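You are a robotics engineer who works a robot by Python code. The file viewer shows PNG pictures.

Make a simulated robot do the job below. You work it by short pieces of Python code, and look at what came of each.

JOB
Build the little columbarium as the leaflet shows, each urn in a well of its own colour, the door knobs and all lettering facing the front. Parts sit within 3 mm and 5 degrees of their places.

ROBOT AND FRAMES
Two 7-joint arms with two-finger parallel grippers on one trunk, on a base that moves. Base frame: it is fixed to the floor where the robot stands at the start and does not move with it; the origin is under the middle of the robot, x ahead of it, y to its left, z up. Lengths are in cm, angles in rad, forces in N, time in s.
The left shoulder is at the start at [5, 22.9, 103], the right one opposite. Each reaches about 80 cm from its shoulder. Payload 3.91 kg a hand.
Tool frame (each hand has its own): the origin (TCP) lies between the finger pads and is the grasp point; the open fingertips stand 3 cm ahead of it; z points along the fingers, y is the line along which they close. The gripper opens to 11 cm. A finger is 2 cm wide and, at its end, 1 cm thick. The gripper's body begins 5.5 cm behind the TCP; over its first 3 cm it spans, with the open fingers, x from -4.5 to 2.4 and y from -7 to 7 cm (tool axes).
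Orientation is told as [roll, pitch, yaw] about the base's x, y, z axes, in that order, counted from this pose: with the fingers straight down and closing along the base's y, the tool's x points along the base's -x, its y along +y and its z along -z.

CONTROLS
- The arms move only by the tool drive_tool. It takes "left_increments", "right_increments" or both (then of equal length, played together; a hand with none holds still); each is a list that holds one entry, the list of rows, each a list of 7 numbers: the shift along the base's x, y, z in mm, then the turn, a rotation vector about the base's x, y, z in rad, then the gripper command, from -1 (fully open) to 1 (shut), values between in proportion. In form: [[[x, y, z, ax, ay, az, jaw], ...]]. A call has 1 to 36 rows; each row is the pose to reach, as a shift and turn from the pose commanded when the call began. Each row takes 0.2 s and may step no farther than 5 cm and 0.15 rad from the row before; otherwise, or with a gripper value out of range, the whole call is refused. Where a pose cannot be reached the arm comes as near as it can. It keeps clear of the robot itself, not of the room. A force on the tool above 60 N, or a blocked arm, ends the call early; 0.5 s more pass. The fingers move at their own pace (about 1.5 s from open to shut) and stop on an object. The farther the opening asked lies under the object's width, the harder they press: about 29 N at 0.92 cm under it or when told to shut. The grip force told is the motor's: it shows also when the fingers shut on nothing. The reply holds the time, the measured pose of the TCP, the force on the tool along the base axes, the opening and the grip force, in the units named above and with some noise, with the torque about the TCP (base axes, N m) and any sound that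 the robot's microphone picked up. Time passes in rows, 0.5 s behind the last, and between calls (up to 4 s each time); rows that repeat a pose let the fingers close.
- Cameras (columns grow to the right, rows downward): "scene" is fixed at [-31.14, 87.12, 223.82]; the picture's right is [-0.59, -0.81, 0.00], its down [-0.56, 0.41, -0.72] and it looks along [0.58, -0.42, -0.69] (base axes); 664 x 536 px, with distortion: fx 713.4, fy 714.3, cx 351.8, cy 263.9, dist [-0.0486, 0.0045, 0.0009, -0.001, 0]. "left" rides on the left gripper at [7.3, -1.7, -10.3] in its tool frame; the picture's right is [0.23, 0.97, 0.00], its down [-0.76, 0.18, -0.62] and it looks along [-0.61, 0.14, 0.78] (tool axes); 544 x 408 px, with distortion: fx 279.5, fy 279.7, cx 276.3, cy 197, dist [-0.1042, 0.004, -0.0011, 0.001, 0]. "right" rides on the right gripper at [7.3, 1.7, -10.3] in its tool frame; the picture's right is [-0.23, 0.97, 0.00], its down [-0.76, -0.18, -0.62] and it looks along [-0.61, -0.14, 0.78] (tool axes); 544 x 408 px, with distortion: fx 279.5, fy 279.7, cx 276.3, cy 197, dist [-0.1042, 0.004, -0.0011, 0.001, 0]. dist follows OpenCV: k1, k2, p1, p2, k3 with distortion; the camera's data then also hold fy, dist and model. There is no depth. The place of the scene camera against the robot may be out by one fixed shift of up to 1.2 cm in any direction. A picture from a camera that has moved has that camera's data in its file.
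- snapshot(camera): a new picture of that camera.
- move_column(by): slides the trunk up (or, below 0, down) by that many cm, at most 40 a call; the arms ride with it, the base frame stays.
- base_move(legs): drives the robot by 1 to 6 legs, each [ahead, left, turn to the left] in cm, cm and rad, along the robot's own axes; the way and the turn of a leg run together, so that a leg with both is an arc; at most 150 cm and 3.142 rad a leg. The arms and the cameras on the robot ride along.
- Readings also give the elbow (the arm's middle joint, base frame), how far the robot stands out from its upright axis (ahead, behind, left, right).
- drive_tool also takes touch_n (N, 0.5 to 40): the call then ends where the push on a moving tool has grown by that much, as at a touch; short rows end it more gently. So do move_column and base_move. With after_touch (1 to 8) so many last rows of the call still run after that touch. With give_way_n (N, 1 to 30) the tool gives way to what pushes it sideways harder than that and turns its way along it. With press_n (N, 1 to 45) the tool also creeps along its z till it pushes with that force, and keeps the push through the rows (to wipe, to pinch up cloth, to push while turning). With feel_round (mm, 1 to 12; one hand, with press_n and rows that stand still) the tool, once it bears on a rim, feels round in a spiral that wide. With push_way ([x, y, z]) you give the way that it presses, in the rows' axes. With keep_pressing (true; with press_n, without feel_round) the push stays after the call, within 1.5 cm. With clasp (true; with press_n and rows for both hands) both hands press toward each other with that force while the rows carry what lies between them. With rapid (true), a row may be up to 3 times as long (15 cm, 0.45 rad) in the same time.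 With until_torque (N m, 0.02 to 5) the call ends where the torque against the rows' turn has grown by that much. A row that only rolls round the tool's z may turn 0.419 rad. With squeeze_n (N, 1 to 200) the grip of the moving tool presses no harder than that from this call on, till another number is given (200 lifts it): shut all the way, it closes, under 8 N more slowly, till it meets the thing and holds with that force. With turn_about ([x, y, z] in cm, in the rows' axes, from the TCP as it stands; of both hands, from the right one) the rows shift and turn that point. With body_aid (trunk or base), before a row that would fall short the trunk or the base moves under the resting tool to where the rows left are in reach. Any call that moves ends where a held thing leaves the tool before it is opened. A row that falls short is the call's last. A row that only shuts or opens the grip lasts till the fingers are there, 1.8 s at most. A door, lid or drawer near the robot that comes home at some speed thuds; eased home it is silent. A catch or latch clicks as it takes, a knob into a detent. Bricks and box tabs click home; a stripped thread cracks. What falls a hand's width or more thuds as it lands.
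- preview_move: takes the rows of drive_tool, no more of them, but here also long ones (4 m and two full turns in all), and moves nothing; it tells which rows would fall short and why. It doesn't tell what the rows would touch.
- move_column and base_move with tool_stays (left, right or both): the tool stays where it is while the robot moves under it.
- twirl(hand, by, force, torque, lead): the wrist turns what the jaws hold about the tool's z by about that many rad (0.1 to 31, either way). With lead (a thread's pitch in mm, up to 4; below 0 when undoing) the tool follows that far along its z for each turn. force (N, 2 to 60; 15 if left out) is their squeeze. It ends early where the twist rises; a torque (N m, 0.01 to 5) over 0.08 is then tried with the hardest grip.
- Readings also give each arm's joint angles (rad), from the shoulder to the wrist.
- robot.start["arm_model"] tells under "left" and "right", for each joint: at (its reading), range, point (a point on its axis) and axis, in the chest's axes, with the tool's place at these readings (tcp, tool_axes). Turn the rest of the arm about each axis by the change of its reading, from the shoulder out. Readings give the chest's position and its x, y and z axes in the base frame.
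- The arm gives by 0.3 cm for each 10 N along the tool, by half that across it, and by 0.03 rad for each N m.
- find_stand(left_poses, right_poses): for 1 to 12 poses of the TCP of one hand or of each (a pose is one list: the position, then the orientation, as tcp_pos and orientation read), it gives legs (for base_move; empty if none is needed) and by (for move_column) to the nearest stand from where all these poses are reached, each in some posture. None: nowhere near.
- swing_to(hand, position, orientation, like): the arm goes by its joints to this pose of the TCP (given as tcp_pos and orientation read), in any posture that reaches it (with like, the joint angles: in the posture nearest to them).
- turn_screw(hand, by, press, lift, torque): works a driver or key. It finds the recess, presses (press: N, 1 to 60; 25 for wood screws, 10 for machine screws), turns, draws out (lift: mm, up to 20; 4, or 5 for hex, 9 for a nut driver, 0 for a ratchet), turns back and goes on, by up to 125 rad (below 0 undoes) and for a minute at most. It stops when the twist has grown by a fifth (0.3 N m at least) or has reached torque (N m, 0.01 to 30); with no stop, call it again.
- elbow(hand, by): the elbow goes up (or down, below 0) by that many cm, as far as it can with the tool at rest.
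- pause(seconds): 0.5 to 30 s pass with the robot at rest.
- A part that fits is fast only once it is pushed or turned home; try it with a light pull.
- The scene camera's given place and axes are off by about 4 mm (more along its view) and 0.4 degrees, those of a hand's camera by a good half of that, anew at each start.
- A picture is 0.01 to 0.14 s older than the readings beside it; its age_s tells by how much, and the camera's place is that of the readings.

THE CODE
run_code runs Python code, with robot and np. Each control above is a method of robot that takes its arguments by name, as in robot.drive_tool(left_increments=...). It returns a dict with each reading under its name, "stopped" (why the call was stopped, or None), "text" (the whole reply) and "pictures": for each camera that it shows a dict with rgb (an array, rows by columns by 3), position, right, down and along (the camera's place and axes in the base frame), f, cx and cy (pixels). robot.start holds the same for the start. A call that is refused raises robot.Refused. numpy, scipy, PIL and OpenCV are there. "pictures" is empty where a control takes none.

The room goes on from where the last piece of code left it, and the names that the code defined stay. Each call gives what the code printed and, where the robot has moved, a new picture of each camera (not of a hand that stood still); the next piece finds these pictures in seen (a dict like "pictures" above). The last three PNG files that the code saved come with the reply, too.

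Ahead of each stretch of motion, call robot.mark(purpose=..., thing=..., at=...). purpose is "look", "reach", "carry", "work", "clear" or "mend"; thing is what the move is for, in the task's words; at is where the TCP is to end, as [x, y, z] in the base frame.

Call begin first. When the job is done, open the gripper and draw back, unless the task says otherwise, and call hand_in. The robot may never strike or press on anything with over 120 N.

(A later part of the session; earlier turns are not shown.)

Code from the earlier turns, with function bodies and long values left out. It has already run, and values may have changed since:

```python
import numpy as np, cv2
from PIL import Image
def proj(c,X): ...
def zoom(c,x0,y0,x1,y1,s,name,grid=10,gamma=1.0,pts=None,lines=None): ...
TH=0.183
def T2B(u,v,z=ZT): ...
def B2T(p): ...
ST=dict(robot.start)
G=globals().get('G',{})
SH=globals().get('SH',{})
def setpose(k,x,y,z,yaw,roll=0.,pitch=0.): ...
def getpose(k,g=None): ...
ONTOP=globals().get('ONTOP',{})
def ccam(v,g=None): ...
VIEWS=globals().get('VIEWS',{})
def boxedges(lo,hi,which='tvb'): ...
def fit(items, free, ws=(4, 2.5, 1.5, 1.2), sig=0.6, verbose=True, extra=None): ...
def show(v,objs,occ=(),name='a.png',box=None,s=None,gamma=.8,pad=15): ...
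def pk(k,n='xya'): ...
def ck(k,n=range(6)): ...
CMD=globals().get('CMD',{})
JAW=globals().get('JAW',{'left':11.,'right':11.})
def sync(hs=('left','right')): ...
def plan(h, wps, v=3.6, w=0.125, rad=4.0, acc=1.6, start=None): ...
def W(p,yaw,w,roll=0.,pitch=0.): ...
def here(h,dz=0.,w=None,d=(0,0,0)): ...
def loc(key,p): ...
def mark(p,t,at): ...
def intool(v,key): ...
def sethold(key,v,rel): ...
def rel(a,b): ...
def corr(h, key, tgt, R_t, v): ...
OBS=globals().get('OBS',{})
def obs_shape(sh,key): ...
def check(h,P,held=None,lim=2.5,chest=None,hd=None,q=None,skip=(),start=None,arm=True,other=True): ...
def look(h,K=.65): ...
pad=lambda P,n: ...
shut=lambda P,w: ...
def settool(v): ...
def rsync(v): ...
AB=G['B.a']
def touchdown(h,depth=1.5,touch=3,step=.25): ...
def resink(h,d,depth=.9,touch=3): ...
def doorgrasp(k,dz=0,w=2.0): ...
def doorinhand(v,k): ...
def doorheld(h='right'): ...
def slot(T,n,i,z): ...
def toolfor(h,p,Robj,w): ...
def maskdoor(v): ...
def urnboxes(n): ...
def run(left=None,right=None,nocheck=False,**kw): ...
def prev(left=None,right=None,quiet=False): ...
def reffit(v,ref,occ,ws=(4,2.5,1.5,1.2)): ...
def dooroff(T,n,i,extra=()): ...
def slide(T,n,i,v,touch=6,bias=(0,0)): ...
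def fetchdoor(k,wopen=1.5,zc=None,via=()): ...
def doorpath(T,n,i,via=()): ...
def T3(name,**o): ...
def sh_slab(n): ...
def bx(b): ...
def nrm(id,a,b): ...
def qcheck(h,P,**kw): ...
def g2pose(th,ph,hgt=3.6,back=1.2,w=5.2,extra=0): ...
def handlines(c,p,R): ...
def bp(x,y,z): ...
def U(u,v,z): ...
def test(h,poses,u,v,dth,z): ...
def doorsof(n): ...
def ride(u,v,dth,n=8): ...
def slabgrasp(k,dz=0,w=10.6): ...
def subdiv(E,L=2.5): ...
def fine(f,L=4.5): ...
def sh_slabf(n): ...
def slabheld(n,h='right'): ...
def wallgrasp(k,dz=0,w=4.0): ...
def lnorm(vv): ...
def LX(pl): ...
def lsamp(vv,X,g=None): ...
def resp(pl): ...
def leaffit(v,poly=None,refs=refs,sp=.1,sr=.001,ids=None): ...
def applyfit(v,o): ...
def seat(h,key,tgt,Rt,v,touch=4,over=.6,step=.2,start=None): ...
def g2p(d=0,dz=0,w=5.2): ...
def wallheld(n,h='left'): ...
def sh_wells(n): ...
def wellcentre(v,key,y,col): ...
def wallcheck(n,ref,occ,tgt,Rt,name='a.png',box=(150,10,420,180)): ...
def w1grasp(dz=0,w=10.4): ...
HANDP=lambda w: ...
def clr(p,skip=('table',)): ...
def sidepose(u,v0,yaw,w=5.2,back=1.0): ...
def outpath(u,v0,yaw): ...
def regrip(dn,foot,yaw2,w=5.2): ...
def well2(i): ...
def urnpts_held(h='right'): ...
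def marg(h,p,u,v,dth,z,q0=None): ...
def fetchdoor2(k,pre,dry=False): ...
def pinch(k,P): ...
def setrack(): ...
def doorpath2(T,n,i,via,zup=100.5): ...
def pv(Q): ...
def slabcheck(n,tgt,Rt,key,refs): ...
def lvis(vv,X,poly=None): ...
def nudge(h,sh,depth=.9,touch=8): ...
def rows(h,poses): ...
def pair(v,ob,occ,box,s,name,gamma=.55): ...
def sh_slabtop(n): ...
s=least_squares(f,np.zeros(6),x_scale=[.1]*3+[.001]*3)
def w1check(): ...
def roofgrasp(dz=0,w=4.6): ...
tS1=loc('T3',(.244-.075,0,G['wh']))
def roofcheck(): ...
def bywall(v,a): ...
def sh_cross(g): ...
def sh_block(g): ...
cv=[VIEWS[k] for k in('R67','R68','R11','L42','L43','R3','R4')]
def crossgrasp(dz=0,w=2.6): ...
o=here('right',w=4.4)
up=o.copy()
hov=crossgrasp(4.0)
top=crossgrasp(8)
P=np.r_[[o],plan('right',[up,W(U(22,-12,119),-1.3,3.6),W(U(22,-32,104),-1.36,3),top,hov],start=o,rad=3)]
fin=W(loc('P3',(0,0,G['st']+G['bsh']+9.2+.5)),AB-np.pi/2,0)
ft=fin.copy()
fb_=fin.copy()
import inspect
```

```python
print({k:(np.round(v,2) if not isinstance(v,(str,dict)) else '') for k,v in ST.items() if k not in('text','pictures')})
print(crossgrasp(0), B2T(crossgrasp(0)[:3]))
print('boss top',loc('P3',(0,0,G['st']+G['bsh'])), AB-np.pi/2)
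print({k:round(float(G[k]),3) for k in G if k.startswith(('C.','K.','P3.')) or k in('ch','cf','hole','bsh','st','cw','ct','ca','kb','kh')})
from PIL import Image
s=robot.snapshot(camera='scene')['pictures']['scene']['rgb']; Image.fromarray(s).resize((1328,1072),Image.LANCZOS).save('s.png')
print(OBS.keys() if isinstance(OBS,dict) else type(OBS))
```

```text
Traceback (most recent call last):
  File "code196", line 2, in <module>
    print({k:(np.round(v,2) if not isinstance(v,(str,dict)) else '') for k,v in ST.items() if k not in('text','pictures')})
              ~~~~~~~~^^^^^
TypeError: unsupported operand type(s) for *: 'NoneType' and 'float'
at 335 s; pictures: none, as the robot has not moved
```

```python
for k,v in ST.items():
    if k not in('text','pictures'): print(k,str(v)[:160])
print(crossgrasp(0), B2T(crossgrasp(0)[:3]))
print('boss top',loc('P3',(0,0,G['st']+G['bsh'])), AB-np.pi/2)
print({k:round(float(G[k]),3) for k in G if k.startswith(('C.','K.','P3.')) or k in('ch','cf','hole','bsh','st','cw','ct','ca','kb','kh')})
from PIL import Image
s=robot.snapshot(camera='scene')['pictures']['scene']['rgb']; Image.fromarray(s).resize((1328,1072),Image.LANCZOS).save('s.png')
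print(OBS.keys() if isinstance(OBS,dict) else type(OBS))
```

```text
stopped None
time_s 335.4
left_tcp_pos [65.12, 45.36, 111.93]
left_orientation [-0.002, -0.002, -2.784]
left_contact_force [0.8, 0.7, -0.6]
left_torque [0.0, -0.01, 0.0]
left_grip_width 10.37
left_grip_force 0.1
left_joint angles [2.344, 0.838, -1.916, 1.866, -1.025, 1.672, 0.864]
left_elbow [38.03, 58.24, 126.98]
right_tcp_pos [72.11, 13.0, 116.75]
right_orientation [-0.001, 0.003, -1.206]
right_contact_force [-1.1, 0.3, -2.5]
right_torque [-0.06, 0.02, 0.03]
right_grip_width 3.2
right_grip_force 28.7
right_joint angles [2.381, 0.623, -1.667, 1.944, -0.82, 1.682, -0.141]
right_elbow [77.45, -15.95, 130.9]
trunk travel left (down, up) [-34.0, 16.3]
robot x, y, heading [39.11, 8.88, 0.463]
stands out [49.8, 29.5, 51.6, 45.3]
chest position [38.98, 8.72, 112.01]
chest axes [[0.8963, 0.4434, -0.0002], [-0.4434, 0.8963, 0.0], [0.0002, 0.0001, 1.0]]
arm_model {'left': {'at': [2.18306, 0.66829, -1.43187, 1.65667, -1.00042, 2.00992, -1.98706], 'range': [[-1.15192, 2.96706], [-0.40143, 2.56563], [-2.56563, 2.56563], [0.
left joints allow a turn about the tool's z of [4.014, -2.443]
right joints allow a turn about the tool's z of [3.491, -2.967]
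stopped in row 8 (left hand) the force on the tool changed by as much as was asked; the commanded pose now lies on the row's line, as far along as the tool got
stopped in row 4 (left hand) the force on the tool changed by as much as was asked; the commanded pose now lies on the row's line, as far along as the tool got
left_mean force [0.12, -0.12, 0.11]
right_mean force [0.13, 0.07, -0.18]
stopped in row 5 (left hand) the force on the tool changed by as much as was asked; the commanded pose now lies on the row's line, as far along as the tool got
stopped in row 9 (right hand) the force on the tool changed by as much as was asked; the commanded pose now lies on the row's line, as far along as the tool got
stopped in row 10 (left hand) the force on the tool changed by as much as was asked; the commanded pose now lies on the row's line, as far along as the tool got
stopped in row 7 (left hand) the force on the tool changed by as much as was asked; the commanded pose now lies on the row's line, as far along as the tool got
left hand out of reach, approached as far as the arm can row 11 (row 11: joint 1, 6 at its end (1 is at the shoulder); short by 0.6 cm and 0.087 rad)
stopped in row 23 (right hand) the force on the tool changed by as much as was asked; the commanded pose now lies on the row's line, as far along as the tool got
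stopped in row 8 (right hand) the force on the tool changed by as much as was asked; the commanded pose now lies on the row's line, as far along as the tool got
stopped in row 12 (left hand) the force on the tool changed by as much as was asked; the commanded pose now lies on the row's line, as far along as the tool got
stopped in row 6 (right hand) the force on the tool changed by as much as was asked; the commanded pose now lies on the row's line, as far along as the tool got
stopped in row 5 (right hand) the force on the tool changed by as much as was asked; the commanded pose now lies on the row's line, as far along as the tool got
stopped in row 7 (right hand) the force on the tool changed by as much as was asked; the commanded pose now lies on the row's line, as far along as the tool got
stopped in row 10 (right hand) the force on the tool changed by as much as was asked; the commanded pose now lies on the row's line, as far along as the tool got
stopped in row 11 (left hand) the force on the tool changed by as much as was asked; the commanded pose now lies on the row's line, as far along as the tool got
[ 77.719 -37.612  91.316   0.      0.     -1.387   2.6  ] [ 11.118 -47.732  91.316]
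boss top [ 71.995  13.348 115.023] -1.2118521739607686
{'st': 0.97, 'bsh': 1.575, 'hole': 0.548, 'P3.x': 71.995, 'P3.y': 13.348, 'P3.z': 112.479, 'P3.a': 0.359, 'P3.r': 0.0, 'P3.p': 0.0, 'cw': 0.49, 'ch': 9.512, 'ca': 2.478, 'cf': 2.15, 'kb': 1.989, 'kh': 2.226, 'C.x': 77.719, 'C.y': -37.612, 'C.z': 0.0, 'C.a': 0.18, 'C.r': 0.0, 'C.p': 0.0, 'K.x': 77.72, 'K.y': -37.625, 'K.z': 0.0, 'K.a': 0.184, 'K.r': 0.0, 'K.p': 0.0}
dict_keys(['table', 'wall', 'leaf', 'base', 'w3', 'rack', 'cross', 'strut', 'battens', 'P1', 'T2', 'T2u', 'P2', 'T3', 'T3u', 'P3', 'block'])
at 335 s; pictures: s.png
```

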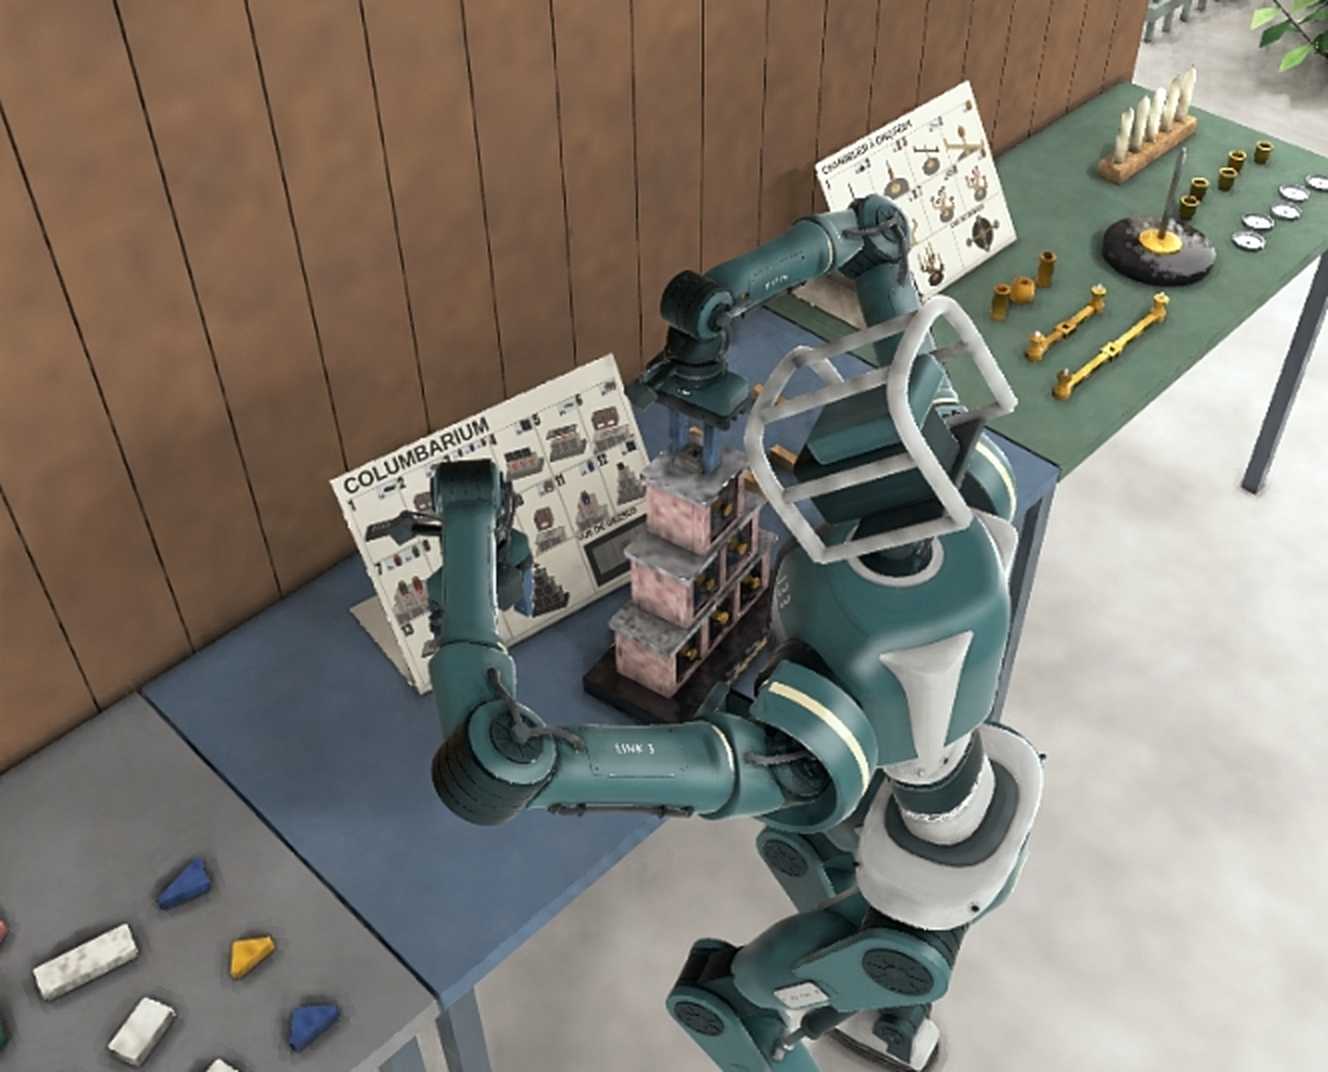

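```python
up=here('right',dz=4.6,w=4.4)
def Wt(u,v,z,y,w=2.6): return W(U(u,v,z),y,w)
finp=W(np.r_[loc('P3',(0,0,0))[:2],127],AB-np.pi/2,0)
out={'a':[up,Wt(21,-12,117,-1.3),Wt(27,-30,104,-1.36),Wt(24,-42,98,-1.38),crossgrasp(5),crossgrasp(0)],
 'b':[up,Wt(21,-12,117,-1.3),Wt(24,-28,104,-1.36),Wt(18,-42,98,-1.38),crossgrasp(5),crossgrasp(0)],
 'c':[up,Wt(21,-12,117,-1.3),Wt(27,-43,97,-1.36),crossgrasp(4),crossgrasp(0)],
 'd':[up,Wt(21,-12,117,-1.3),Wt(22,-30,100,-1.36),crossgrasp(4),crossgrasp(0)]}
for k,Q in out.items():
    print(k,pv(Q[:-1])); print('   ',pv(Q))
r=prev(right=np.array(out['c']),quiet=True); print(r['text'])
```

```text
a every row is in reach
    every row is in reach
b every row is in reach
    every row is in reach
c every row is in reach
    every row is in reach
d every row is in reach
    every row is in reach
every row is in reach
at 335 s; pictures: scene
```

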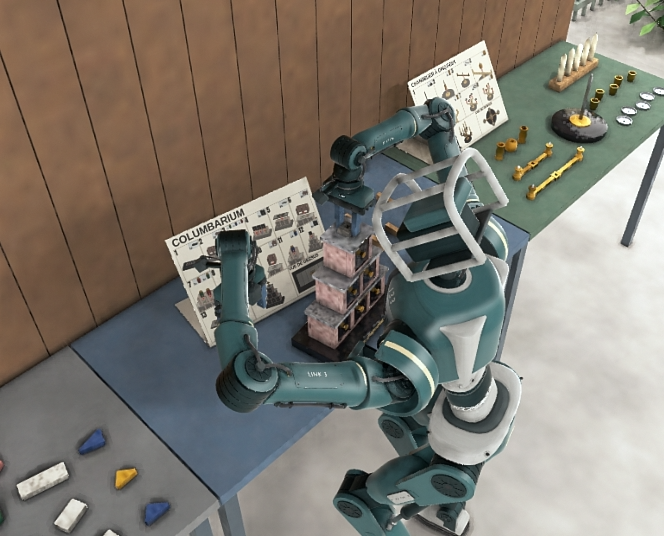

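```python
o=here('right',w=4.4)
cand={'d':[Wt(21,-12,117.5,-1.3),Wt(22,-30,100,-1.36),crossgrasp(4.5)],
'b':[Wt(21,-12,117.5,-1.3),Wt(24,-28,104,-1.36),Wt(18,-42,98,-1.38),crossgrasp(4.5)],
'e':[Wt(21,-12,117.5,-1.3),Wt(22,-27,103,-1.36),Wt(17,-40,97,-1.38),crossgrasp(4.5)]}
PP={}
for k,Q in cand.items():
    P=np.r_[[o],plan('right',[up]+Q,start=o)]; PP[k]=P
    print(k,len(P),pv(P))
    check('right',P,skip=('P3',))
    for name,back in {'b1':[crossgrasp(5,0),Wt(22,-30,102,-1.36,0),Wt(21,-12,124,-1.3,0),finp],'b2':[crossgrasp(5,0),Wt(27,-40,98,-1.36,0),Wt(27,-25,107,-1.3,0),Wt(20,-9,125,-1.3,0),finp],'b3':[crossgrasp(5,0),Wt(24,-32,99,-1.36,0),Wt(25,-18,110,-1.3,0),Wt(20,-7,126,-1.3,0),finp]}.items():
        print('  ',name,pv([up]+Q+[crossgrasp(0)]+back+[fb_]))
```

```text
d 21 every row is in reach
right 21 rows; near: {('finger', 'T3'): (1.38, 0), ('finger', 'cross'): (1.51, 20)} ik err 0.0 q end [ 2.079  2.281 -1.634  1.97  -1.759  1.996 -1.633]
   b1 every row is in reach
   b2 every row is in reach
   b3 every row is in reach
b 22 every row is in reach
right 22 rows; near: {('finger', 'T3'): (1.38, 0), ('finger', 'cross'): (1.49, 21)} ik err 0.0 q end [ 2.094  2.282 -1.638  1.97  -1.766  2.005 -1.635]
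   b1 every row is in reach
   b2 every row is in reach
   b3 every row is in reach
e 21 every row is in reach
right 21 rows; near: {('finger', 'T3'): (1.38, 0), ('finger', 'cross'): (1.44, 20)} ik err 0.0 q end [ 2.095  2.282 -1.639  1.97  -1.767  2.006 -1.635]
   b1 every row is in reach
   b2 every row is in reach
   b3 every row is in reach
at 335 s; pictures: scene
```

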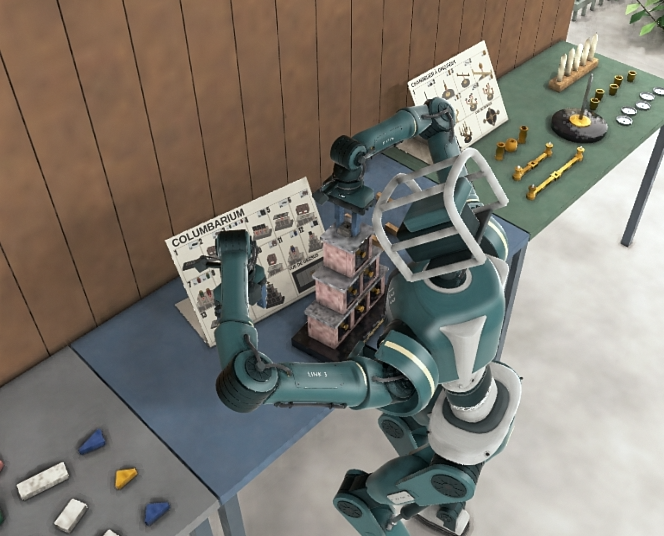

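```python
P=np.r_[[o],plan('right',[up,Wt(21,-12,117.5,-1.3,3),Wt(22,-30,100,-1.36),crossgrasp(4.8)],start=o)]
check('right',P[4:],start=P[3]); print(pv(P))
mark('clear','roof',up[:3])
k=1+int(np.argmax(P[1:,2]>120.5)); print(k,len(P))
mark('reach','cross',P[-1][:3])
r=run(right=P); print(r['stopped'],r['right_tcp_pos'],r['right_joint angles'],r['right_contact_force'])
```

```text
right 17 rows; near: {('finger', 'cross'): (1.78, 16)} ik err 0.0 q end [ 2.07   2.277 -1.622  1.969 -1.751  1.998 -1.63 ]
every row is in reach
2 21
t=340.2 right tcp=[77.87, -37.8, 95.98] o=[-0.002, 0.007, -1.381] F=[0.1, 0.6, -0.5] T=[-0.04, -0.01, -0.01] w=2.67 gf=0.1 q=[1.632, 2.271, -1.501, 1.953, -1.557, 1.698, -1.618] elb=[48.29, -40.11, 111.09] chest=[38.87, 8.73, 112.26]
   meas-cmd [ 0.151 -0.188 -0.136  0.007  0.003  0.006]
   >> right joints allow a turn about the tool's z of: [4.538, -1.396]
None [77.87, -37.8, 95.98] [1.632, 2.271, -1.501, 1.953, -1.557, 1.698, -1.618] [0.1, 0.6, -0.5]
at 340 s; pictures: scene, right
```

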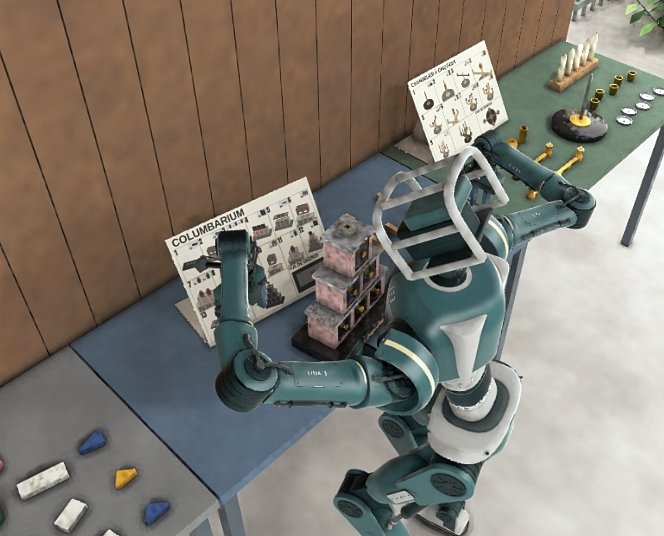

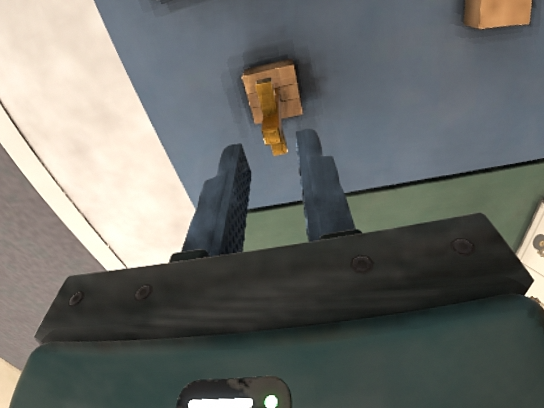

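```python
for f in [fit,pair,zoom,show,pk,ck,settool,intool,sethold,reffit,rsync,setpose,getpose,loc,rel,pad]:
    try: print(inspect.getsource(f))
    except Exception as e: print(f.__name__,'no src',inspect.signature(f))
vc=look('right')
print(vc['id'])
```

```text
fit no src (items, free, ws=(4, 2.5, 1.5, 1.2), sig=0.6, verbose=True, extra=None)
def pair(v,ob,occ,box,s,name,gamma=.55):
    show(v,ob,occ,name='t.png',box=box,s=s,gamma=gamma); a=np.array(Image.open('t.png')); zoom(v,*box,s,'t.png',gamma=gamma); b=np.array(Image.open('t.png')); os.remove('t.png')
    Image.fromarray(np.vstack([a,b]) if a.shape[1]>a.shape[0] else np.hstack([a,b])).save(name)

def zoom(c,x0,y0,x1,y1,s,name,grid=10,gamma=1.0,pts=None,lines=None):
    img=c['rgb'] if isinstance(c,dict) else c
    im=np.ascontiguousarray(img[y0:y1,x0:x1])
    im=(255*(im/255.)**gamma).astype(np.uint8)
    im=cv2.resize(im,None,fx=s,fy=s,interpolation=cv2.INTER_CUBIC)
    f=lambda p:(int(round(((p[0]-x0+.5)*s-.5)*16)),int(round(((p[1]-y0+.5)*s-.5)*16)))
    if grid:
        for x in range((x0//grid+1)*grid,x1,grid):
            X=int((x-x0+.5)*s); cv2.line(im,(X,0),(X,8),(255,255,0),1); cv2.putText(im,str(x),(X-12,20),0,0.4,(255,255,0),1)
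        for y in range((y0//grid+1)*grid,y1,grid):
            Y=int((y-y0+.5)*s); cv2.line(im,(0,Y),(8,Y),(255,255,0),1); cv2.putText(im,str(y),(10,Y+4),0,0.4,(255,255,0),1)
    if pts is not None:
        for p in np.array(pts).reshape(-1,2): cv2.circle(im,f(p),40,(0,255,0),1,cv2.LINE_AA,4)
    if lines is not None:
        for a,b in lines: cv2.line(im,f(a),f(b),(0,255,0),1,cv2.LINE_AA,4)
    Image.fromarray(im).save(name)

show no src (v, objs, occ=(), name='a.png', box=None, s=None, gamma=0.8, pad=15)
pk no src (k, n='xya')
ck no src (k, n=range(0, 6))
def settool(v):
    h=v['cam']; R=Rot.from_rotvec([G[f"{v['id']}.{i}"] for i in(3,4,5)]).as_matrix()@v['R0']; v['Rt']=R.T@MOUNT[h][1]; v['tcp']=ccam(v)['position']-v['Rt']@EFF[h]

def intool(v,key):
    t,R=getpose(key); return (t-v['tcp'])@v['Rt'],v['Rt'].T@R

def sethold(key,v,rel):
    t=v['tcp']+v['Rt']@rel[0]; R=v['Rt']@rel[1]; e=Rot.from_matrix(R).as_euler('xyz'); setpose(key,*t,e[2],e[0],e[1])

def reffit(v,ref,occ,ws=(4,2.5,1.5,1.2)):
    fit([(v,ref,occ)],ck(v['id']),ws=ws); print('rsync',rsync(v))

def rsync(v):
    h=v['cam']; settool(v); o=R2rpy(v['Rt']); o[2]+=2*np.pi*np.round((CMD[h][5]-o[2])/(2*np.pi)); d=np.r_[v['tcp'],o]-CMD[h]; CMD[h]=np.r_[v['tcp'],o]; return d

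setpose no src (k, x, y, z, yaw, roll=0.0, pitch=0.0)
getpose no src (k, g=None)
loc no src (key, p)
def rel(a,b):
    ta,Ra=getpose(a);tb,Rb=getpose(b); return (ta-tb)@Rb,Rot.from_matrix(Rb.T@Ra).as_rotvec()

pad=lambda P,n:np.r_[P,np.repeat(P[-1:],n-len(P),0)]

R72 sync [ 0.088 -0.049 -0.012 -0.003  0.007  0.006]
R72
at 340 s; pictures: none, as the robot has not moved
```

```python
ob=[('cross','C'),('block','K')]
try:
    pair(vc,ob,ob,(220,45,330,175),7,'a.png')
except Exception as e:
    print('err',e); ob=[('C','cross'),('K','block')]; pair(vc,ob,ob,(220,45,330,175),7,'a.png')
print(ob)
```

```text
[('cross', 'C'), ('block', 'K')]
at 340 s; pictures: a.png
```

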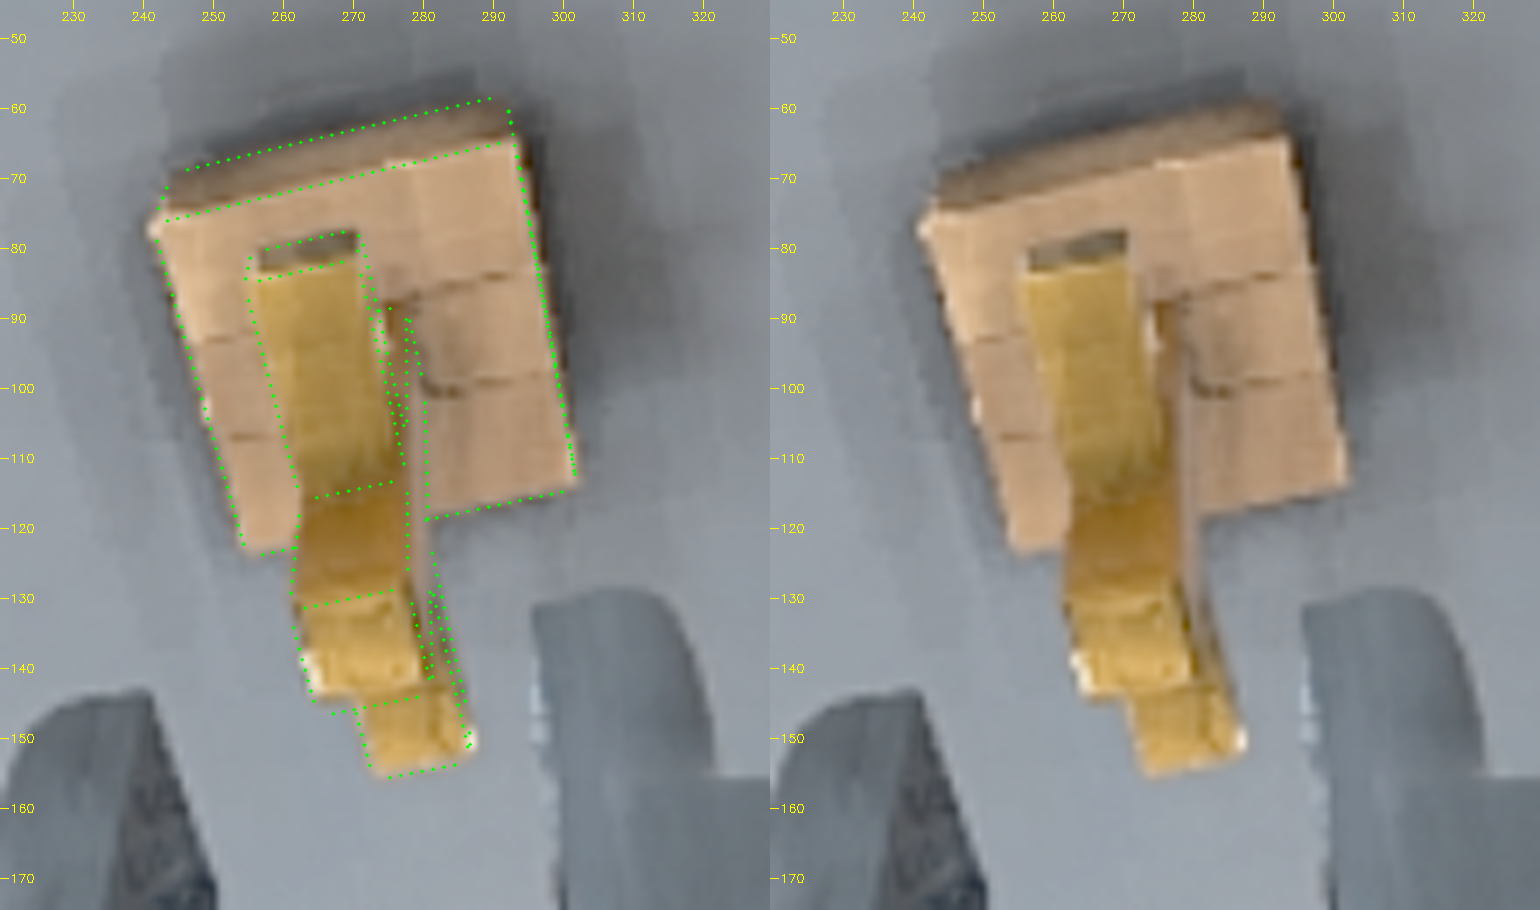

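```python
old={k:G[k] for k in pk('C','xya')+pk('K','xya')}
fit([(vc,ob,ob)],pk('C','xya')+pk('K','xya')+['ch'])
print({k:round(G[k]-old[k],3) for k in old},G['ch'])
pair(vc,ob,ob,(220,45,330,175),7,'a.png')
print(crossgrasp(0),CMD['right'],vc['tcp'])
```

```text
C.x=77.730(0.015) C.y=-37.574(0.024) C.a=0.179(0.011) K.x=77.737(0.015) K.y=-37.591(0.018) K.a=0.184(0.010) ch=9.347(0.095)
R72/C n=100 med=0.43 | R72/K n=102 med=0.16
{'C.x': 0.011, 'C.y': 0.038, 'C.a': -0.001, 'K.x': 0.017, 'K.y': 0.034, 'K.a': 0.0} 9.347282419898324
[ 77.73  -37.574  91.151   0.      0.     -1.387   2.6  ] [ 77.807 -37.66   96.104  -0.003   0.007  -1.381] [ 77.807 -37.66   96.104]
at 340 s; pictures: a.png
```

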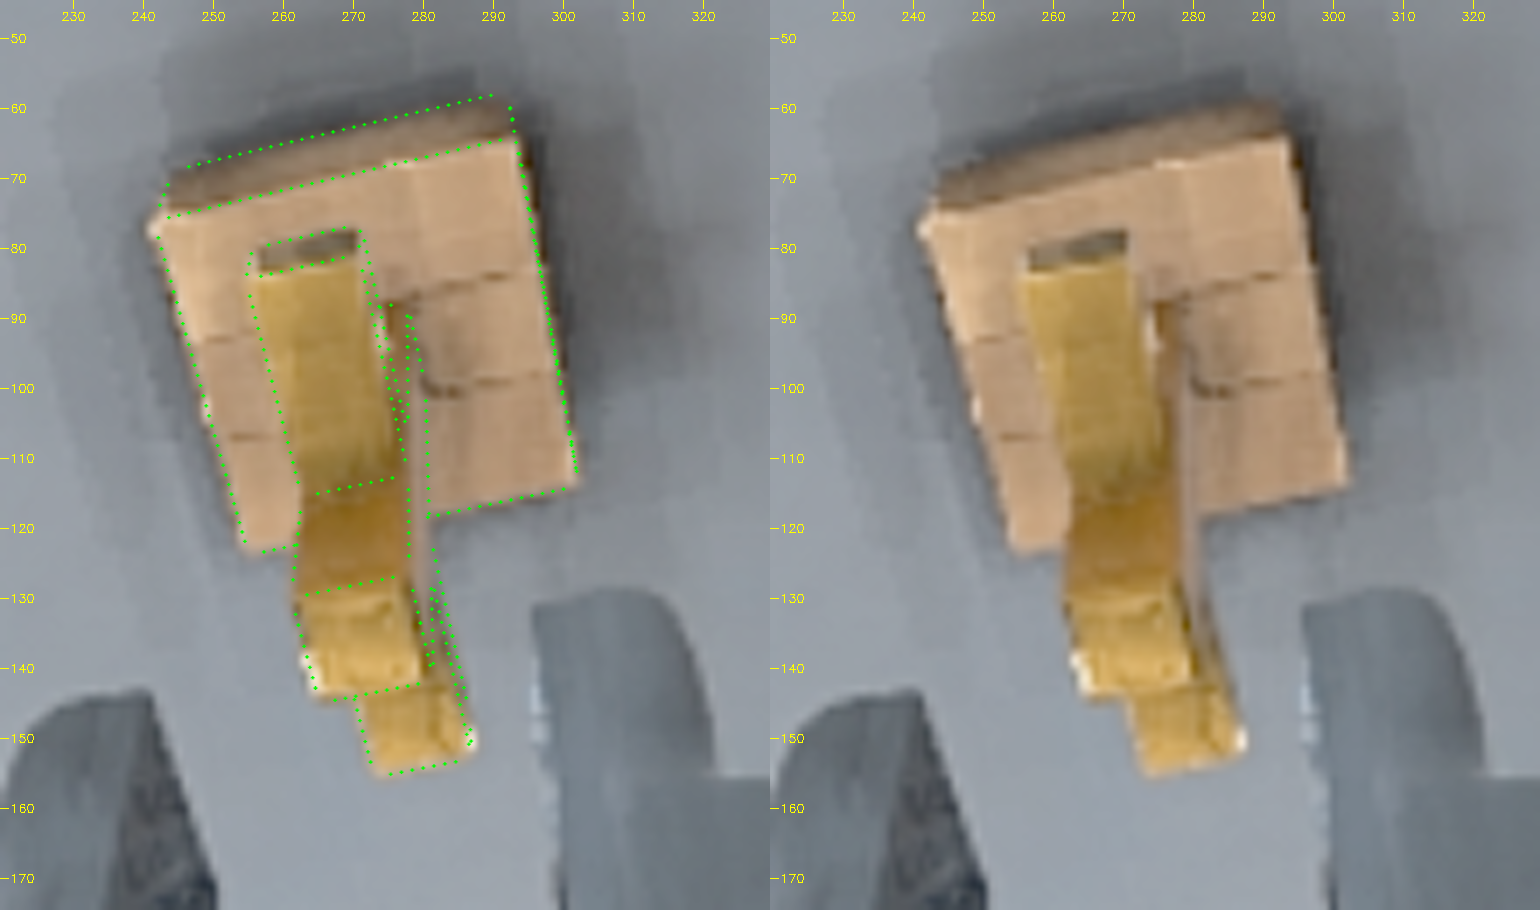

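```python
g=crossgrasp(0,2.4)
mark('reach','cross',g[:3])
P=shut(plan('right',[crossgrasp(3,2.6),g],v=2.2),0)
r=run(right=P,squeeze_n=200); print(r['stopped'])
vg=look('right')
pair(vg,ob,ob,(215,50,335,250),5,'a.png')
```

```text
t=342.0 right tcp=[77.65, -37.52, 91.07] o=[0.003, -0.006, -1.39] F=[-0.2, 0.1, -0.3] T=[0.02, 0.04, -0.01] w=0.96 gf=28.4 q=[1.623, 2.286, -1.663, 1.976, -1.628, 1.532, -1.6] elb=[47.57, -39.98, 110.76] chest=[38.86, 8.72, 112.26]
   meas-cmd [-0.08   0.054 -0.081 -0.005 -0.004 -0.003]
   >> right joints allow a turn about the tool's z of: [4.538, -1.396]
None
R73 sync [-0.01   0.108  0.024  0.004 -0.007 -0.004]
at 342 s; pictures: scene, right, a.png
```

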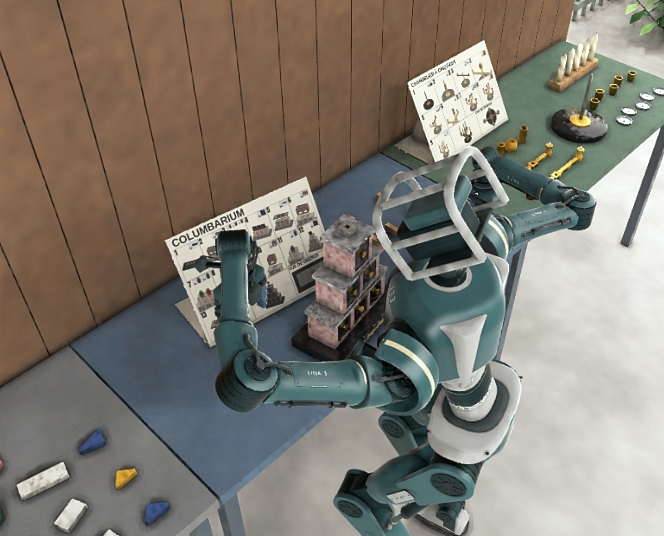

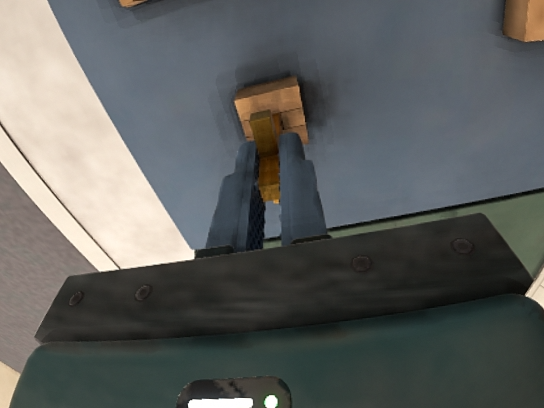

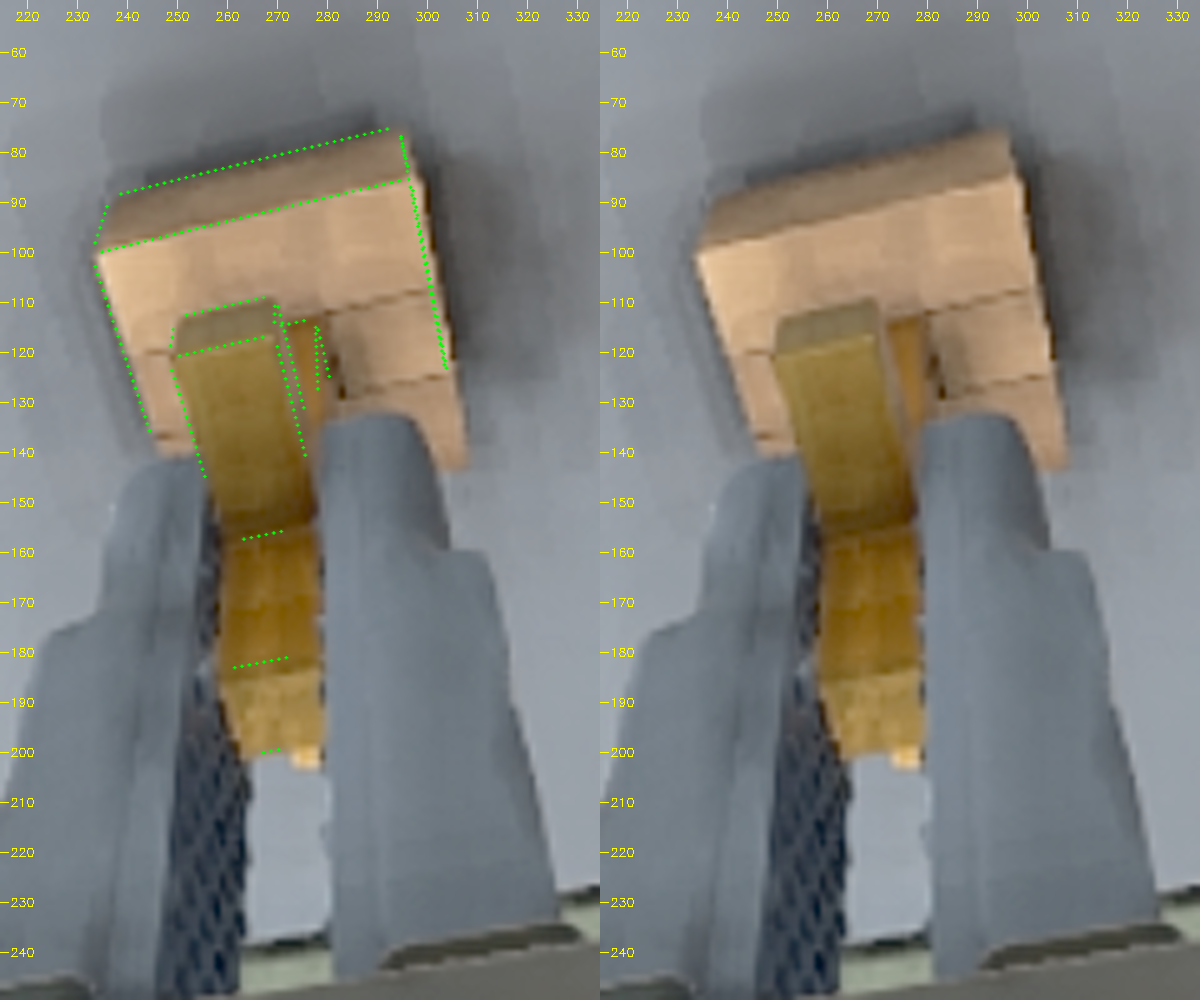

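```python
fit([(vg,[('block','K')],ob)],ck(vg['id'],range(0,3))); settool(vg)
fit([(vg,[('cross','C')],ob)],pk('C','xy')+['ch'])
print(G['ch'],intool(vg,'C')); pair(vg,ob,ob,(215,50,335,250),5,'a.png')
Cgrip=getpose('C'); relC0=intool(vg,'C')
mark('carry','cross',fin[:3])
r=run(right=plan('right',[here('right',dz=4.6)],v=1.8)); print(r['stopped'])
vl=look('right'); zoom(vl,215,40,335,220,6,'b.png',gamma=.55)
```

```text
R73/K n=72 med=0.25
C.x=77.688(0.016) C.y=-37.582(0.022) ch=9.556(0.059)
R73/C n=59 med=0.27
9.55580327881658 (array([-0.033, -0.029,  9.139]), array([[ 0.   ,  1.   , -0.007],
       [ 1.   , -0.   ,  0.005],
       [ 0.005, -0.007, -1.   ]]))
t=343.4 right tcp=[77.55, -37.55, 95.77] o=[0.003, -0.006, -1.39] F=[-0.1, -0.4, -2.1] T=[0.02, 0.01, 0.02] w=0.96 gf=29.5 q=[1.607, 2.285, -1.499, 1.981, -1.559, 1.667, -1.599] elb=[47.77, -40.05, 111.66] chest=[38.86, 8.72, 112.22]
   meas-cmd [-0.17  -0.084 -0.005  0.     0.001  0.001]
   >> right joints allow a turn about the tool's z of: [4.538, -1.396]
None
R74 sync [-0.069  0.044  0.084 -0.001  0.001  0.001]
at 343 s; pictures: scene, right, a.png, b.png
```

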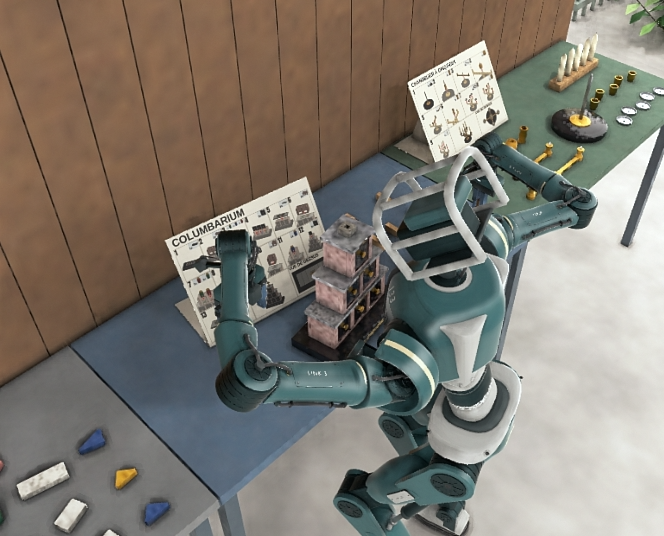

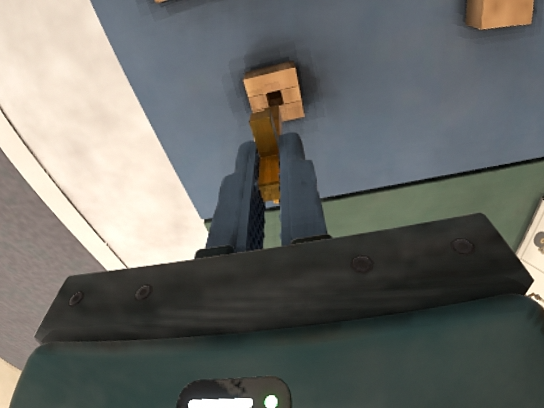

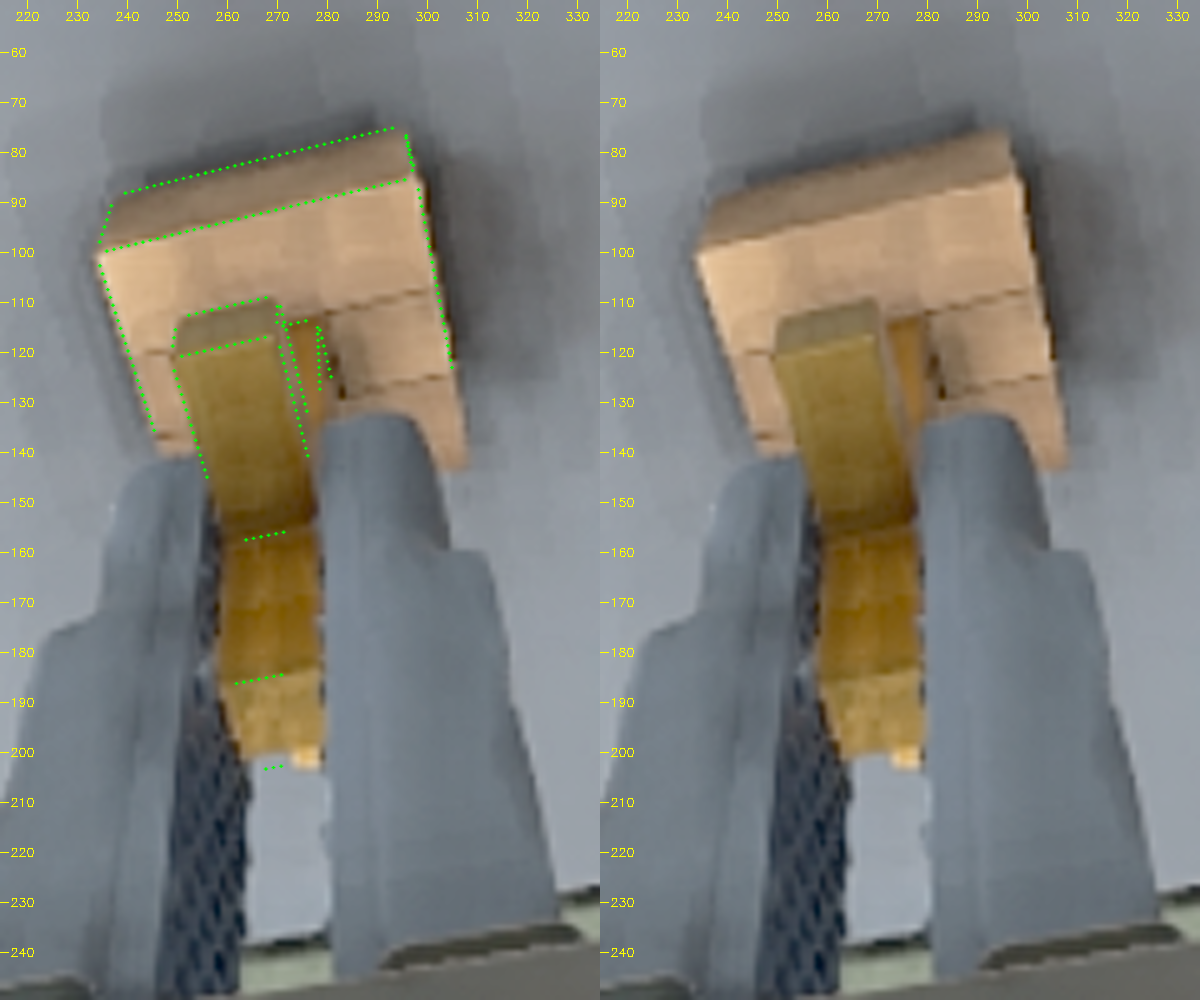

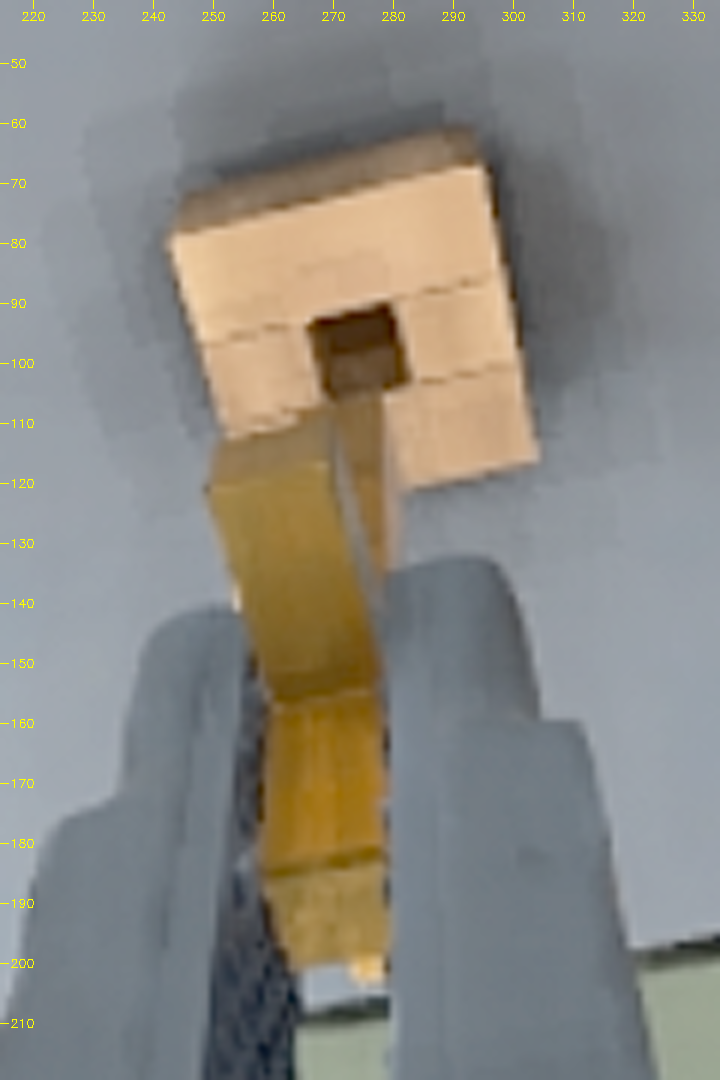

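```python
G['ch']=9.46
fit([(vl,[('block','K')],[('block','K')])],ck(vl['id'],range(0,3))); settool(vl); sethold('C',vl,relC0)
for cf in (0.5,0.8,1.1):
    G['cf']=cf; print(cf,[np.round(proj(ccam(vl),loc('C',(sx*.49,.49,cf))),1) for sx in(-1,1)] if 'proj' in globals() else '')
G['cf']=.8
pair(vl,ob,ob,(240,80,300,160),11,'a.png')
```

```text
R74/K n=83 med=0.20
0.5 [array([277.3, -59.1]), array([272. , -57.7])]
0.8 [array([277.3, -58.9]), array([272. , -57.5])]
1.1 [array([277.3, -58.6]), array([272. , -57.3])]
at 343 s; pictures: a.png
```

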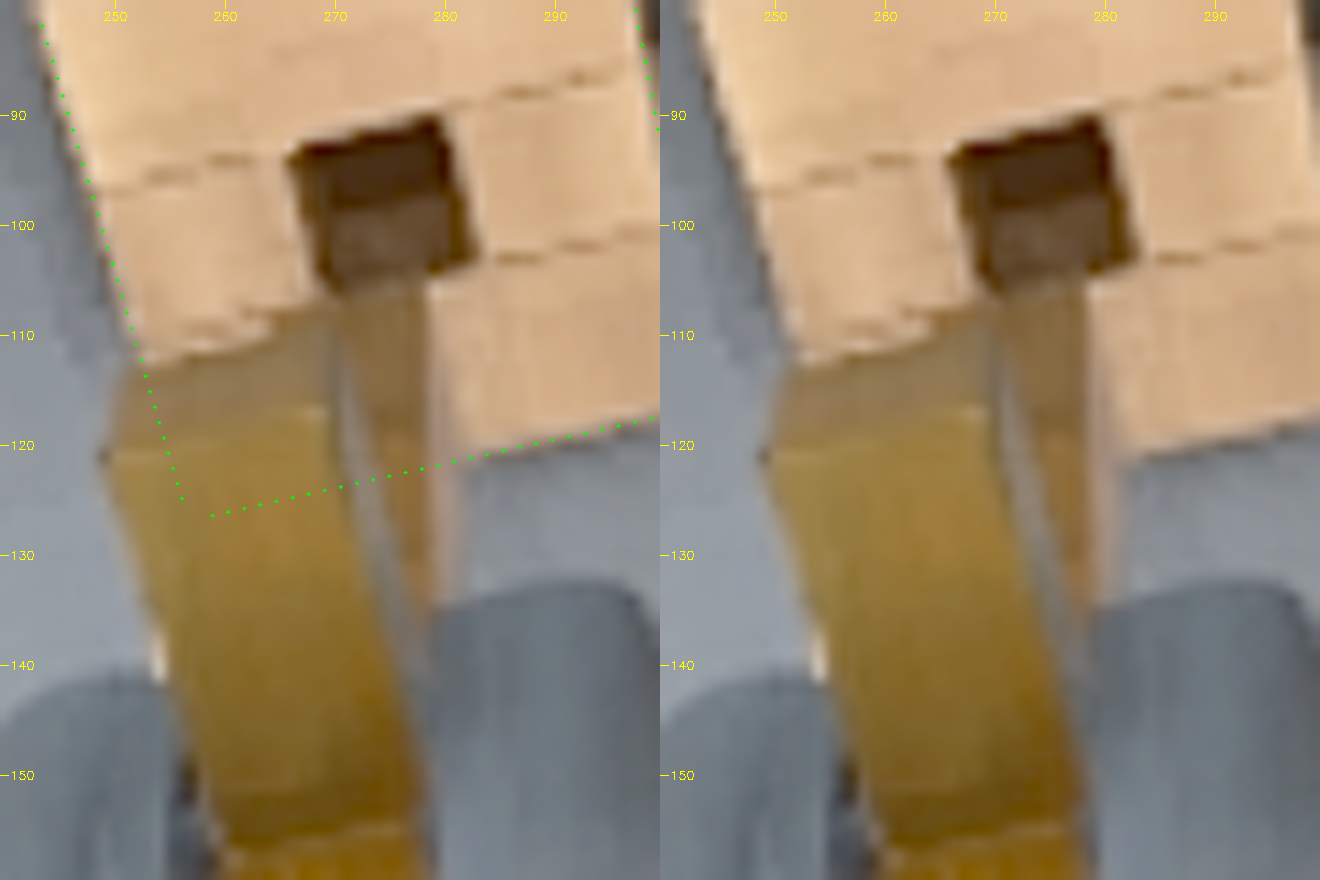

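```python
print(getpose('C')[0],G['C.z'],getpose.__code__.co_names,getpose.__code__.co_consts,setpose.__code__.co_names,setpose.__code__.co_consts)
```

```text
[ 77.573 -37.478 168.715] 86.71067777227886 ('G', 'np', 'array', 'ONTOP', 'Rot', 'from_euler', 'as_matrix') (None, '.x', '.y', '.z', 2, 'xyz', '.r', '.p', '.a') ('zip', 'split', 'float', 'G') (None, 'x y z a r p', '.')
at 343 s; pictures: none, as the robot has not moved
```

```python
print(type(ONTOP), ONTOP.get('C') if isinstance(ONTOP,dict) else 'C' in ONTOP)
if isinstance(ONTOP,dict): ONTOP.pop('C')
else: ONTOP.remove('C')
sethold('C',vl,relC0); print(getpose('C')[0])
for cf in (0.5,0.8,1.1):
    print(cf,[np.round(proj(ccam(vl),loc('C',(sx*.49,.49,cf))),1) for sx in(-1,1)])
pair(vl,ob,ob,(240,80,300,160),11,'a.png')
```

```text
<class 'dict'> <function <lambda> at 0x7fac30bd3560>
[ 77.573 -37.478  86.711]
0.5 [array([263.6, 106.9]), array([277.6, 103.7])]
0.8 [array([263.5, 108.5]), array([277.6, 105.3])]
1.1 [array([263.3, 110.2]), array([277.7, 107. ])]
at 343 s; pictures: a.png
```

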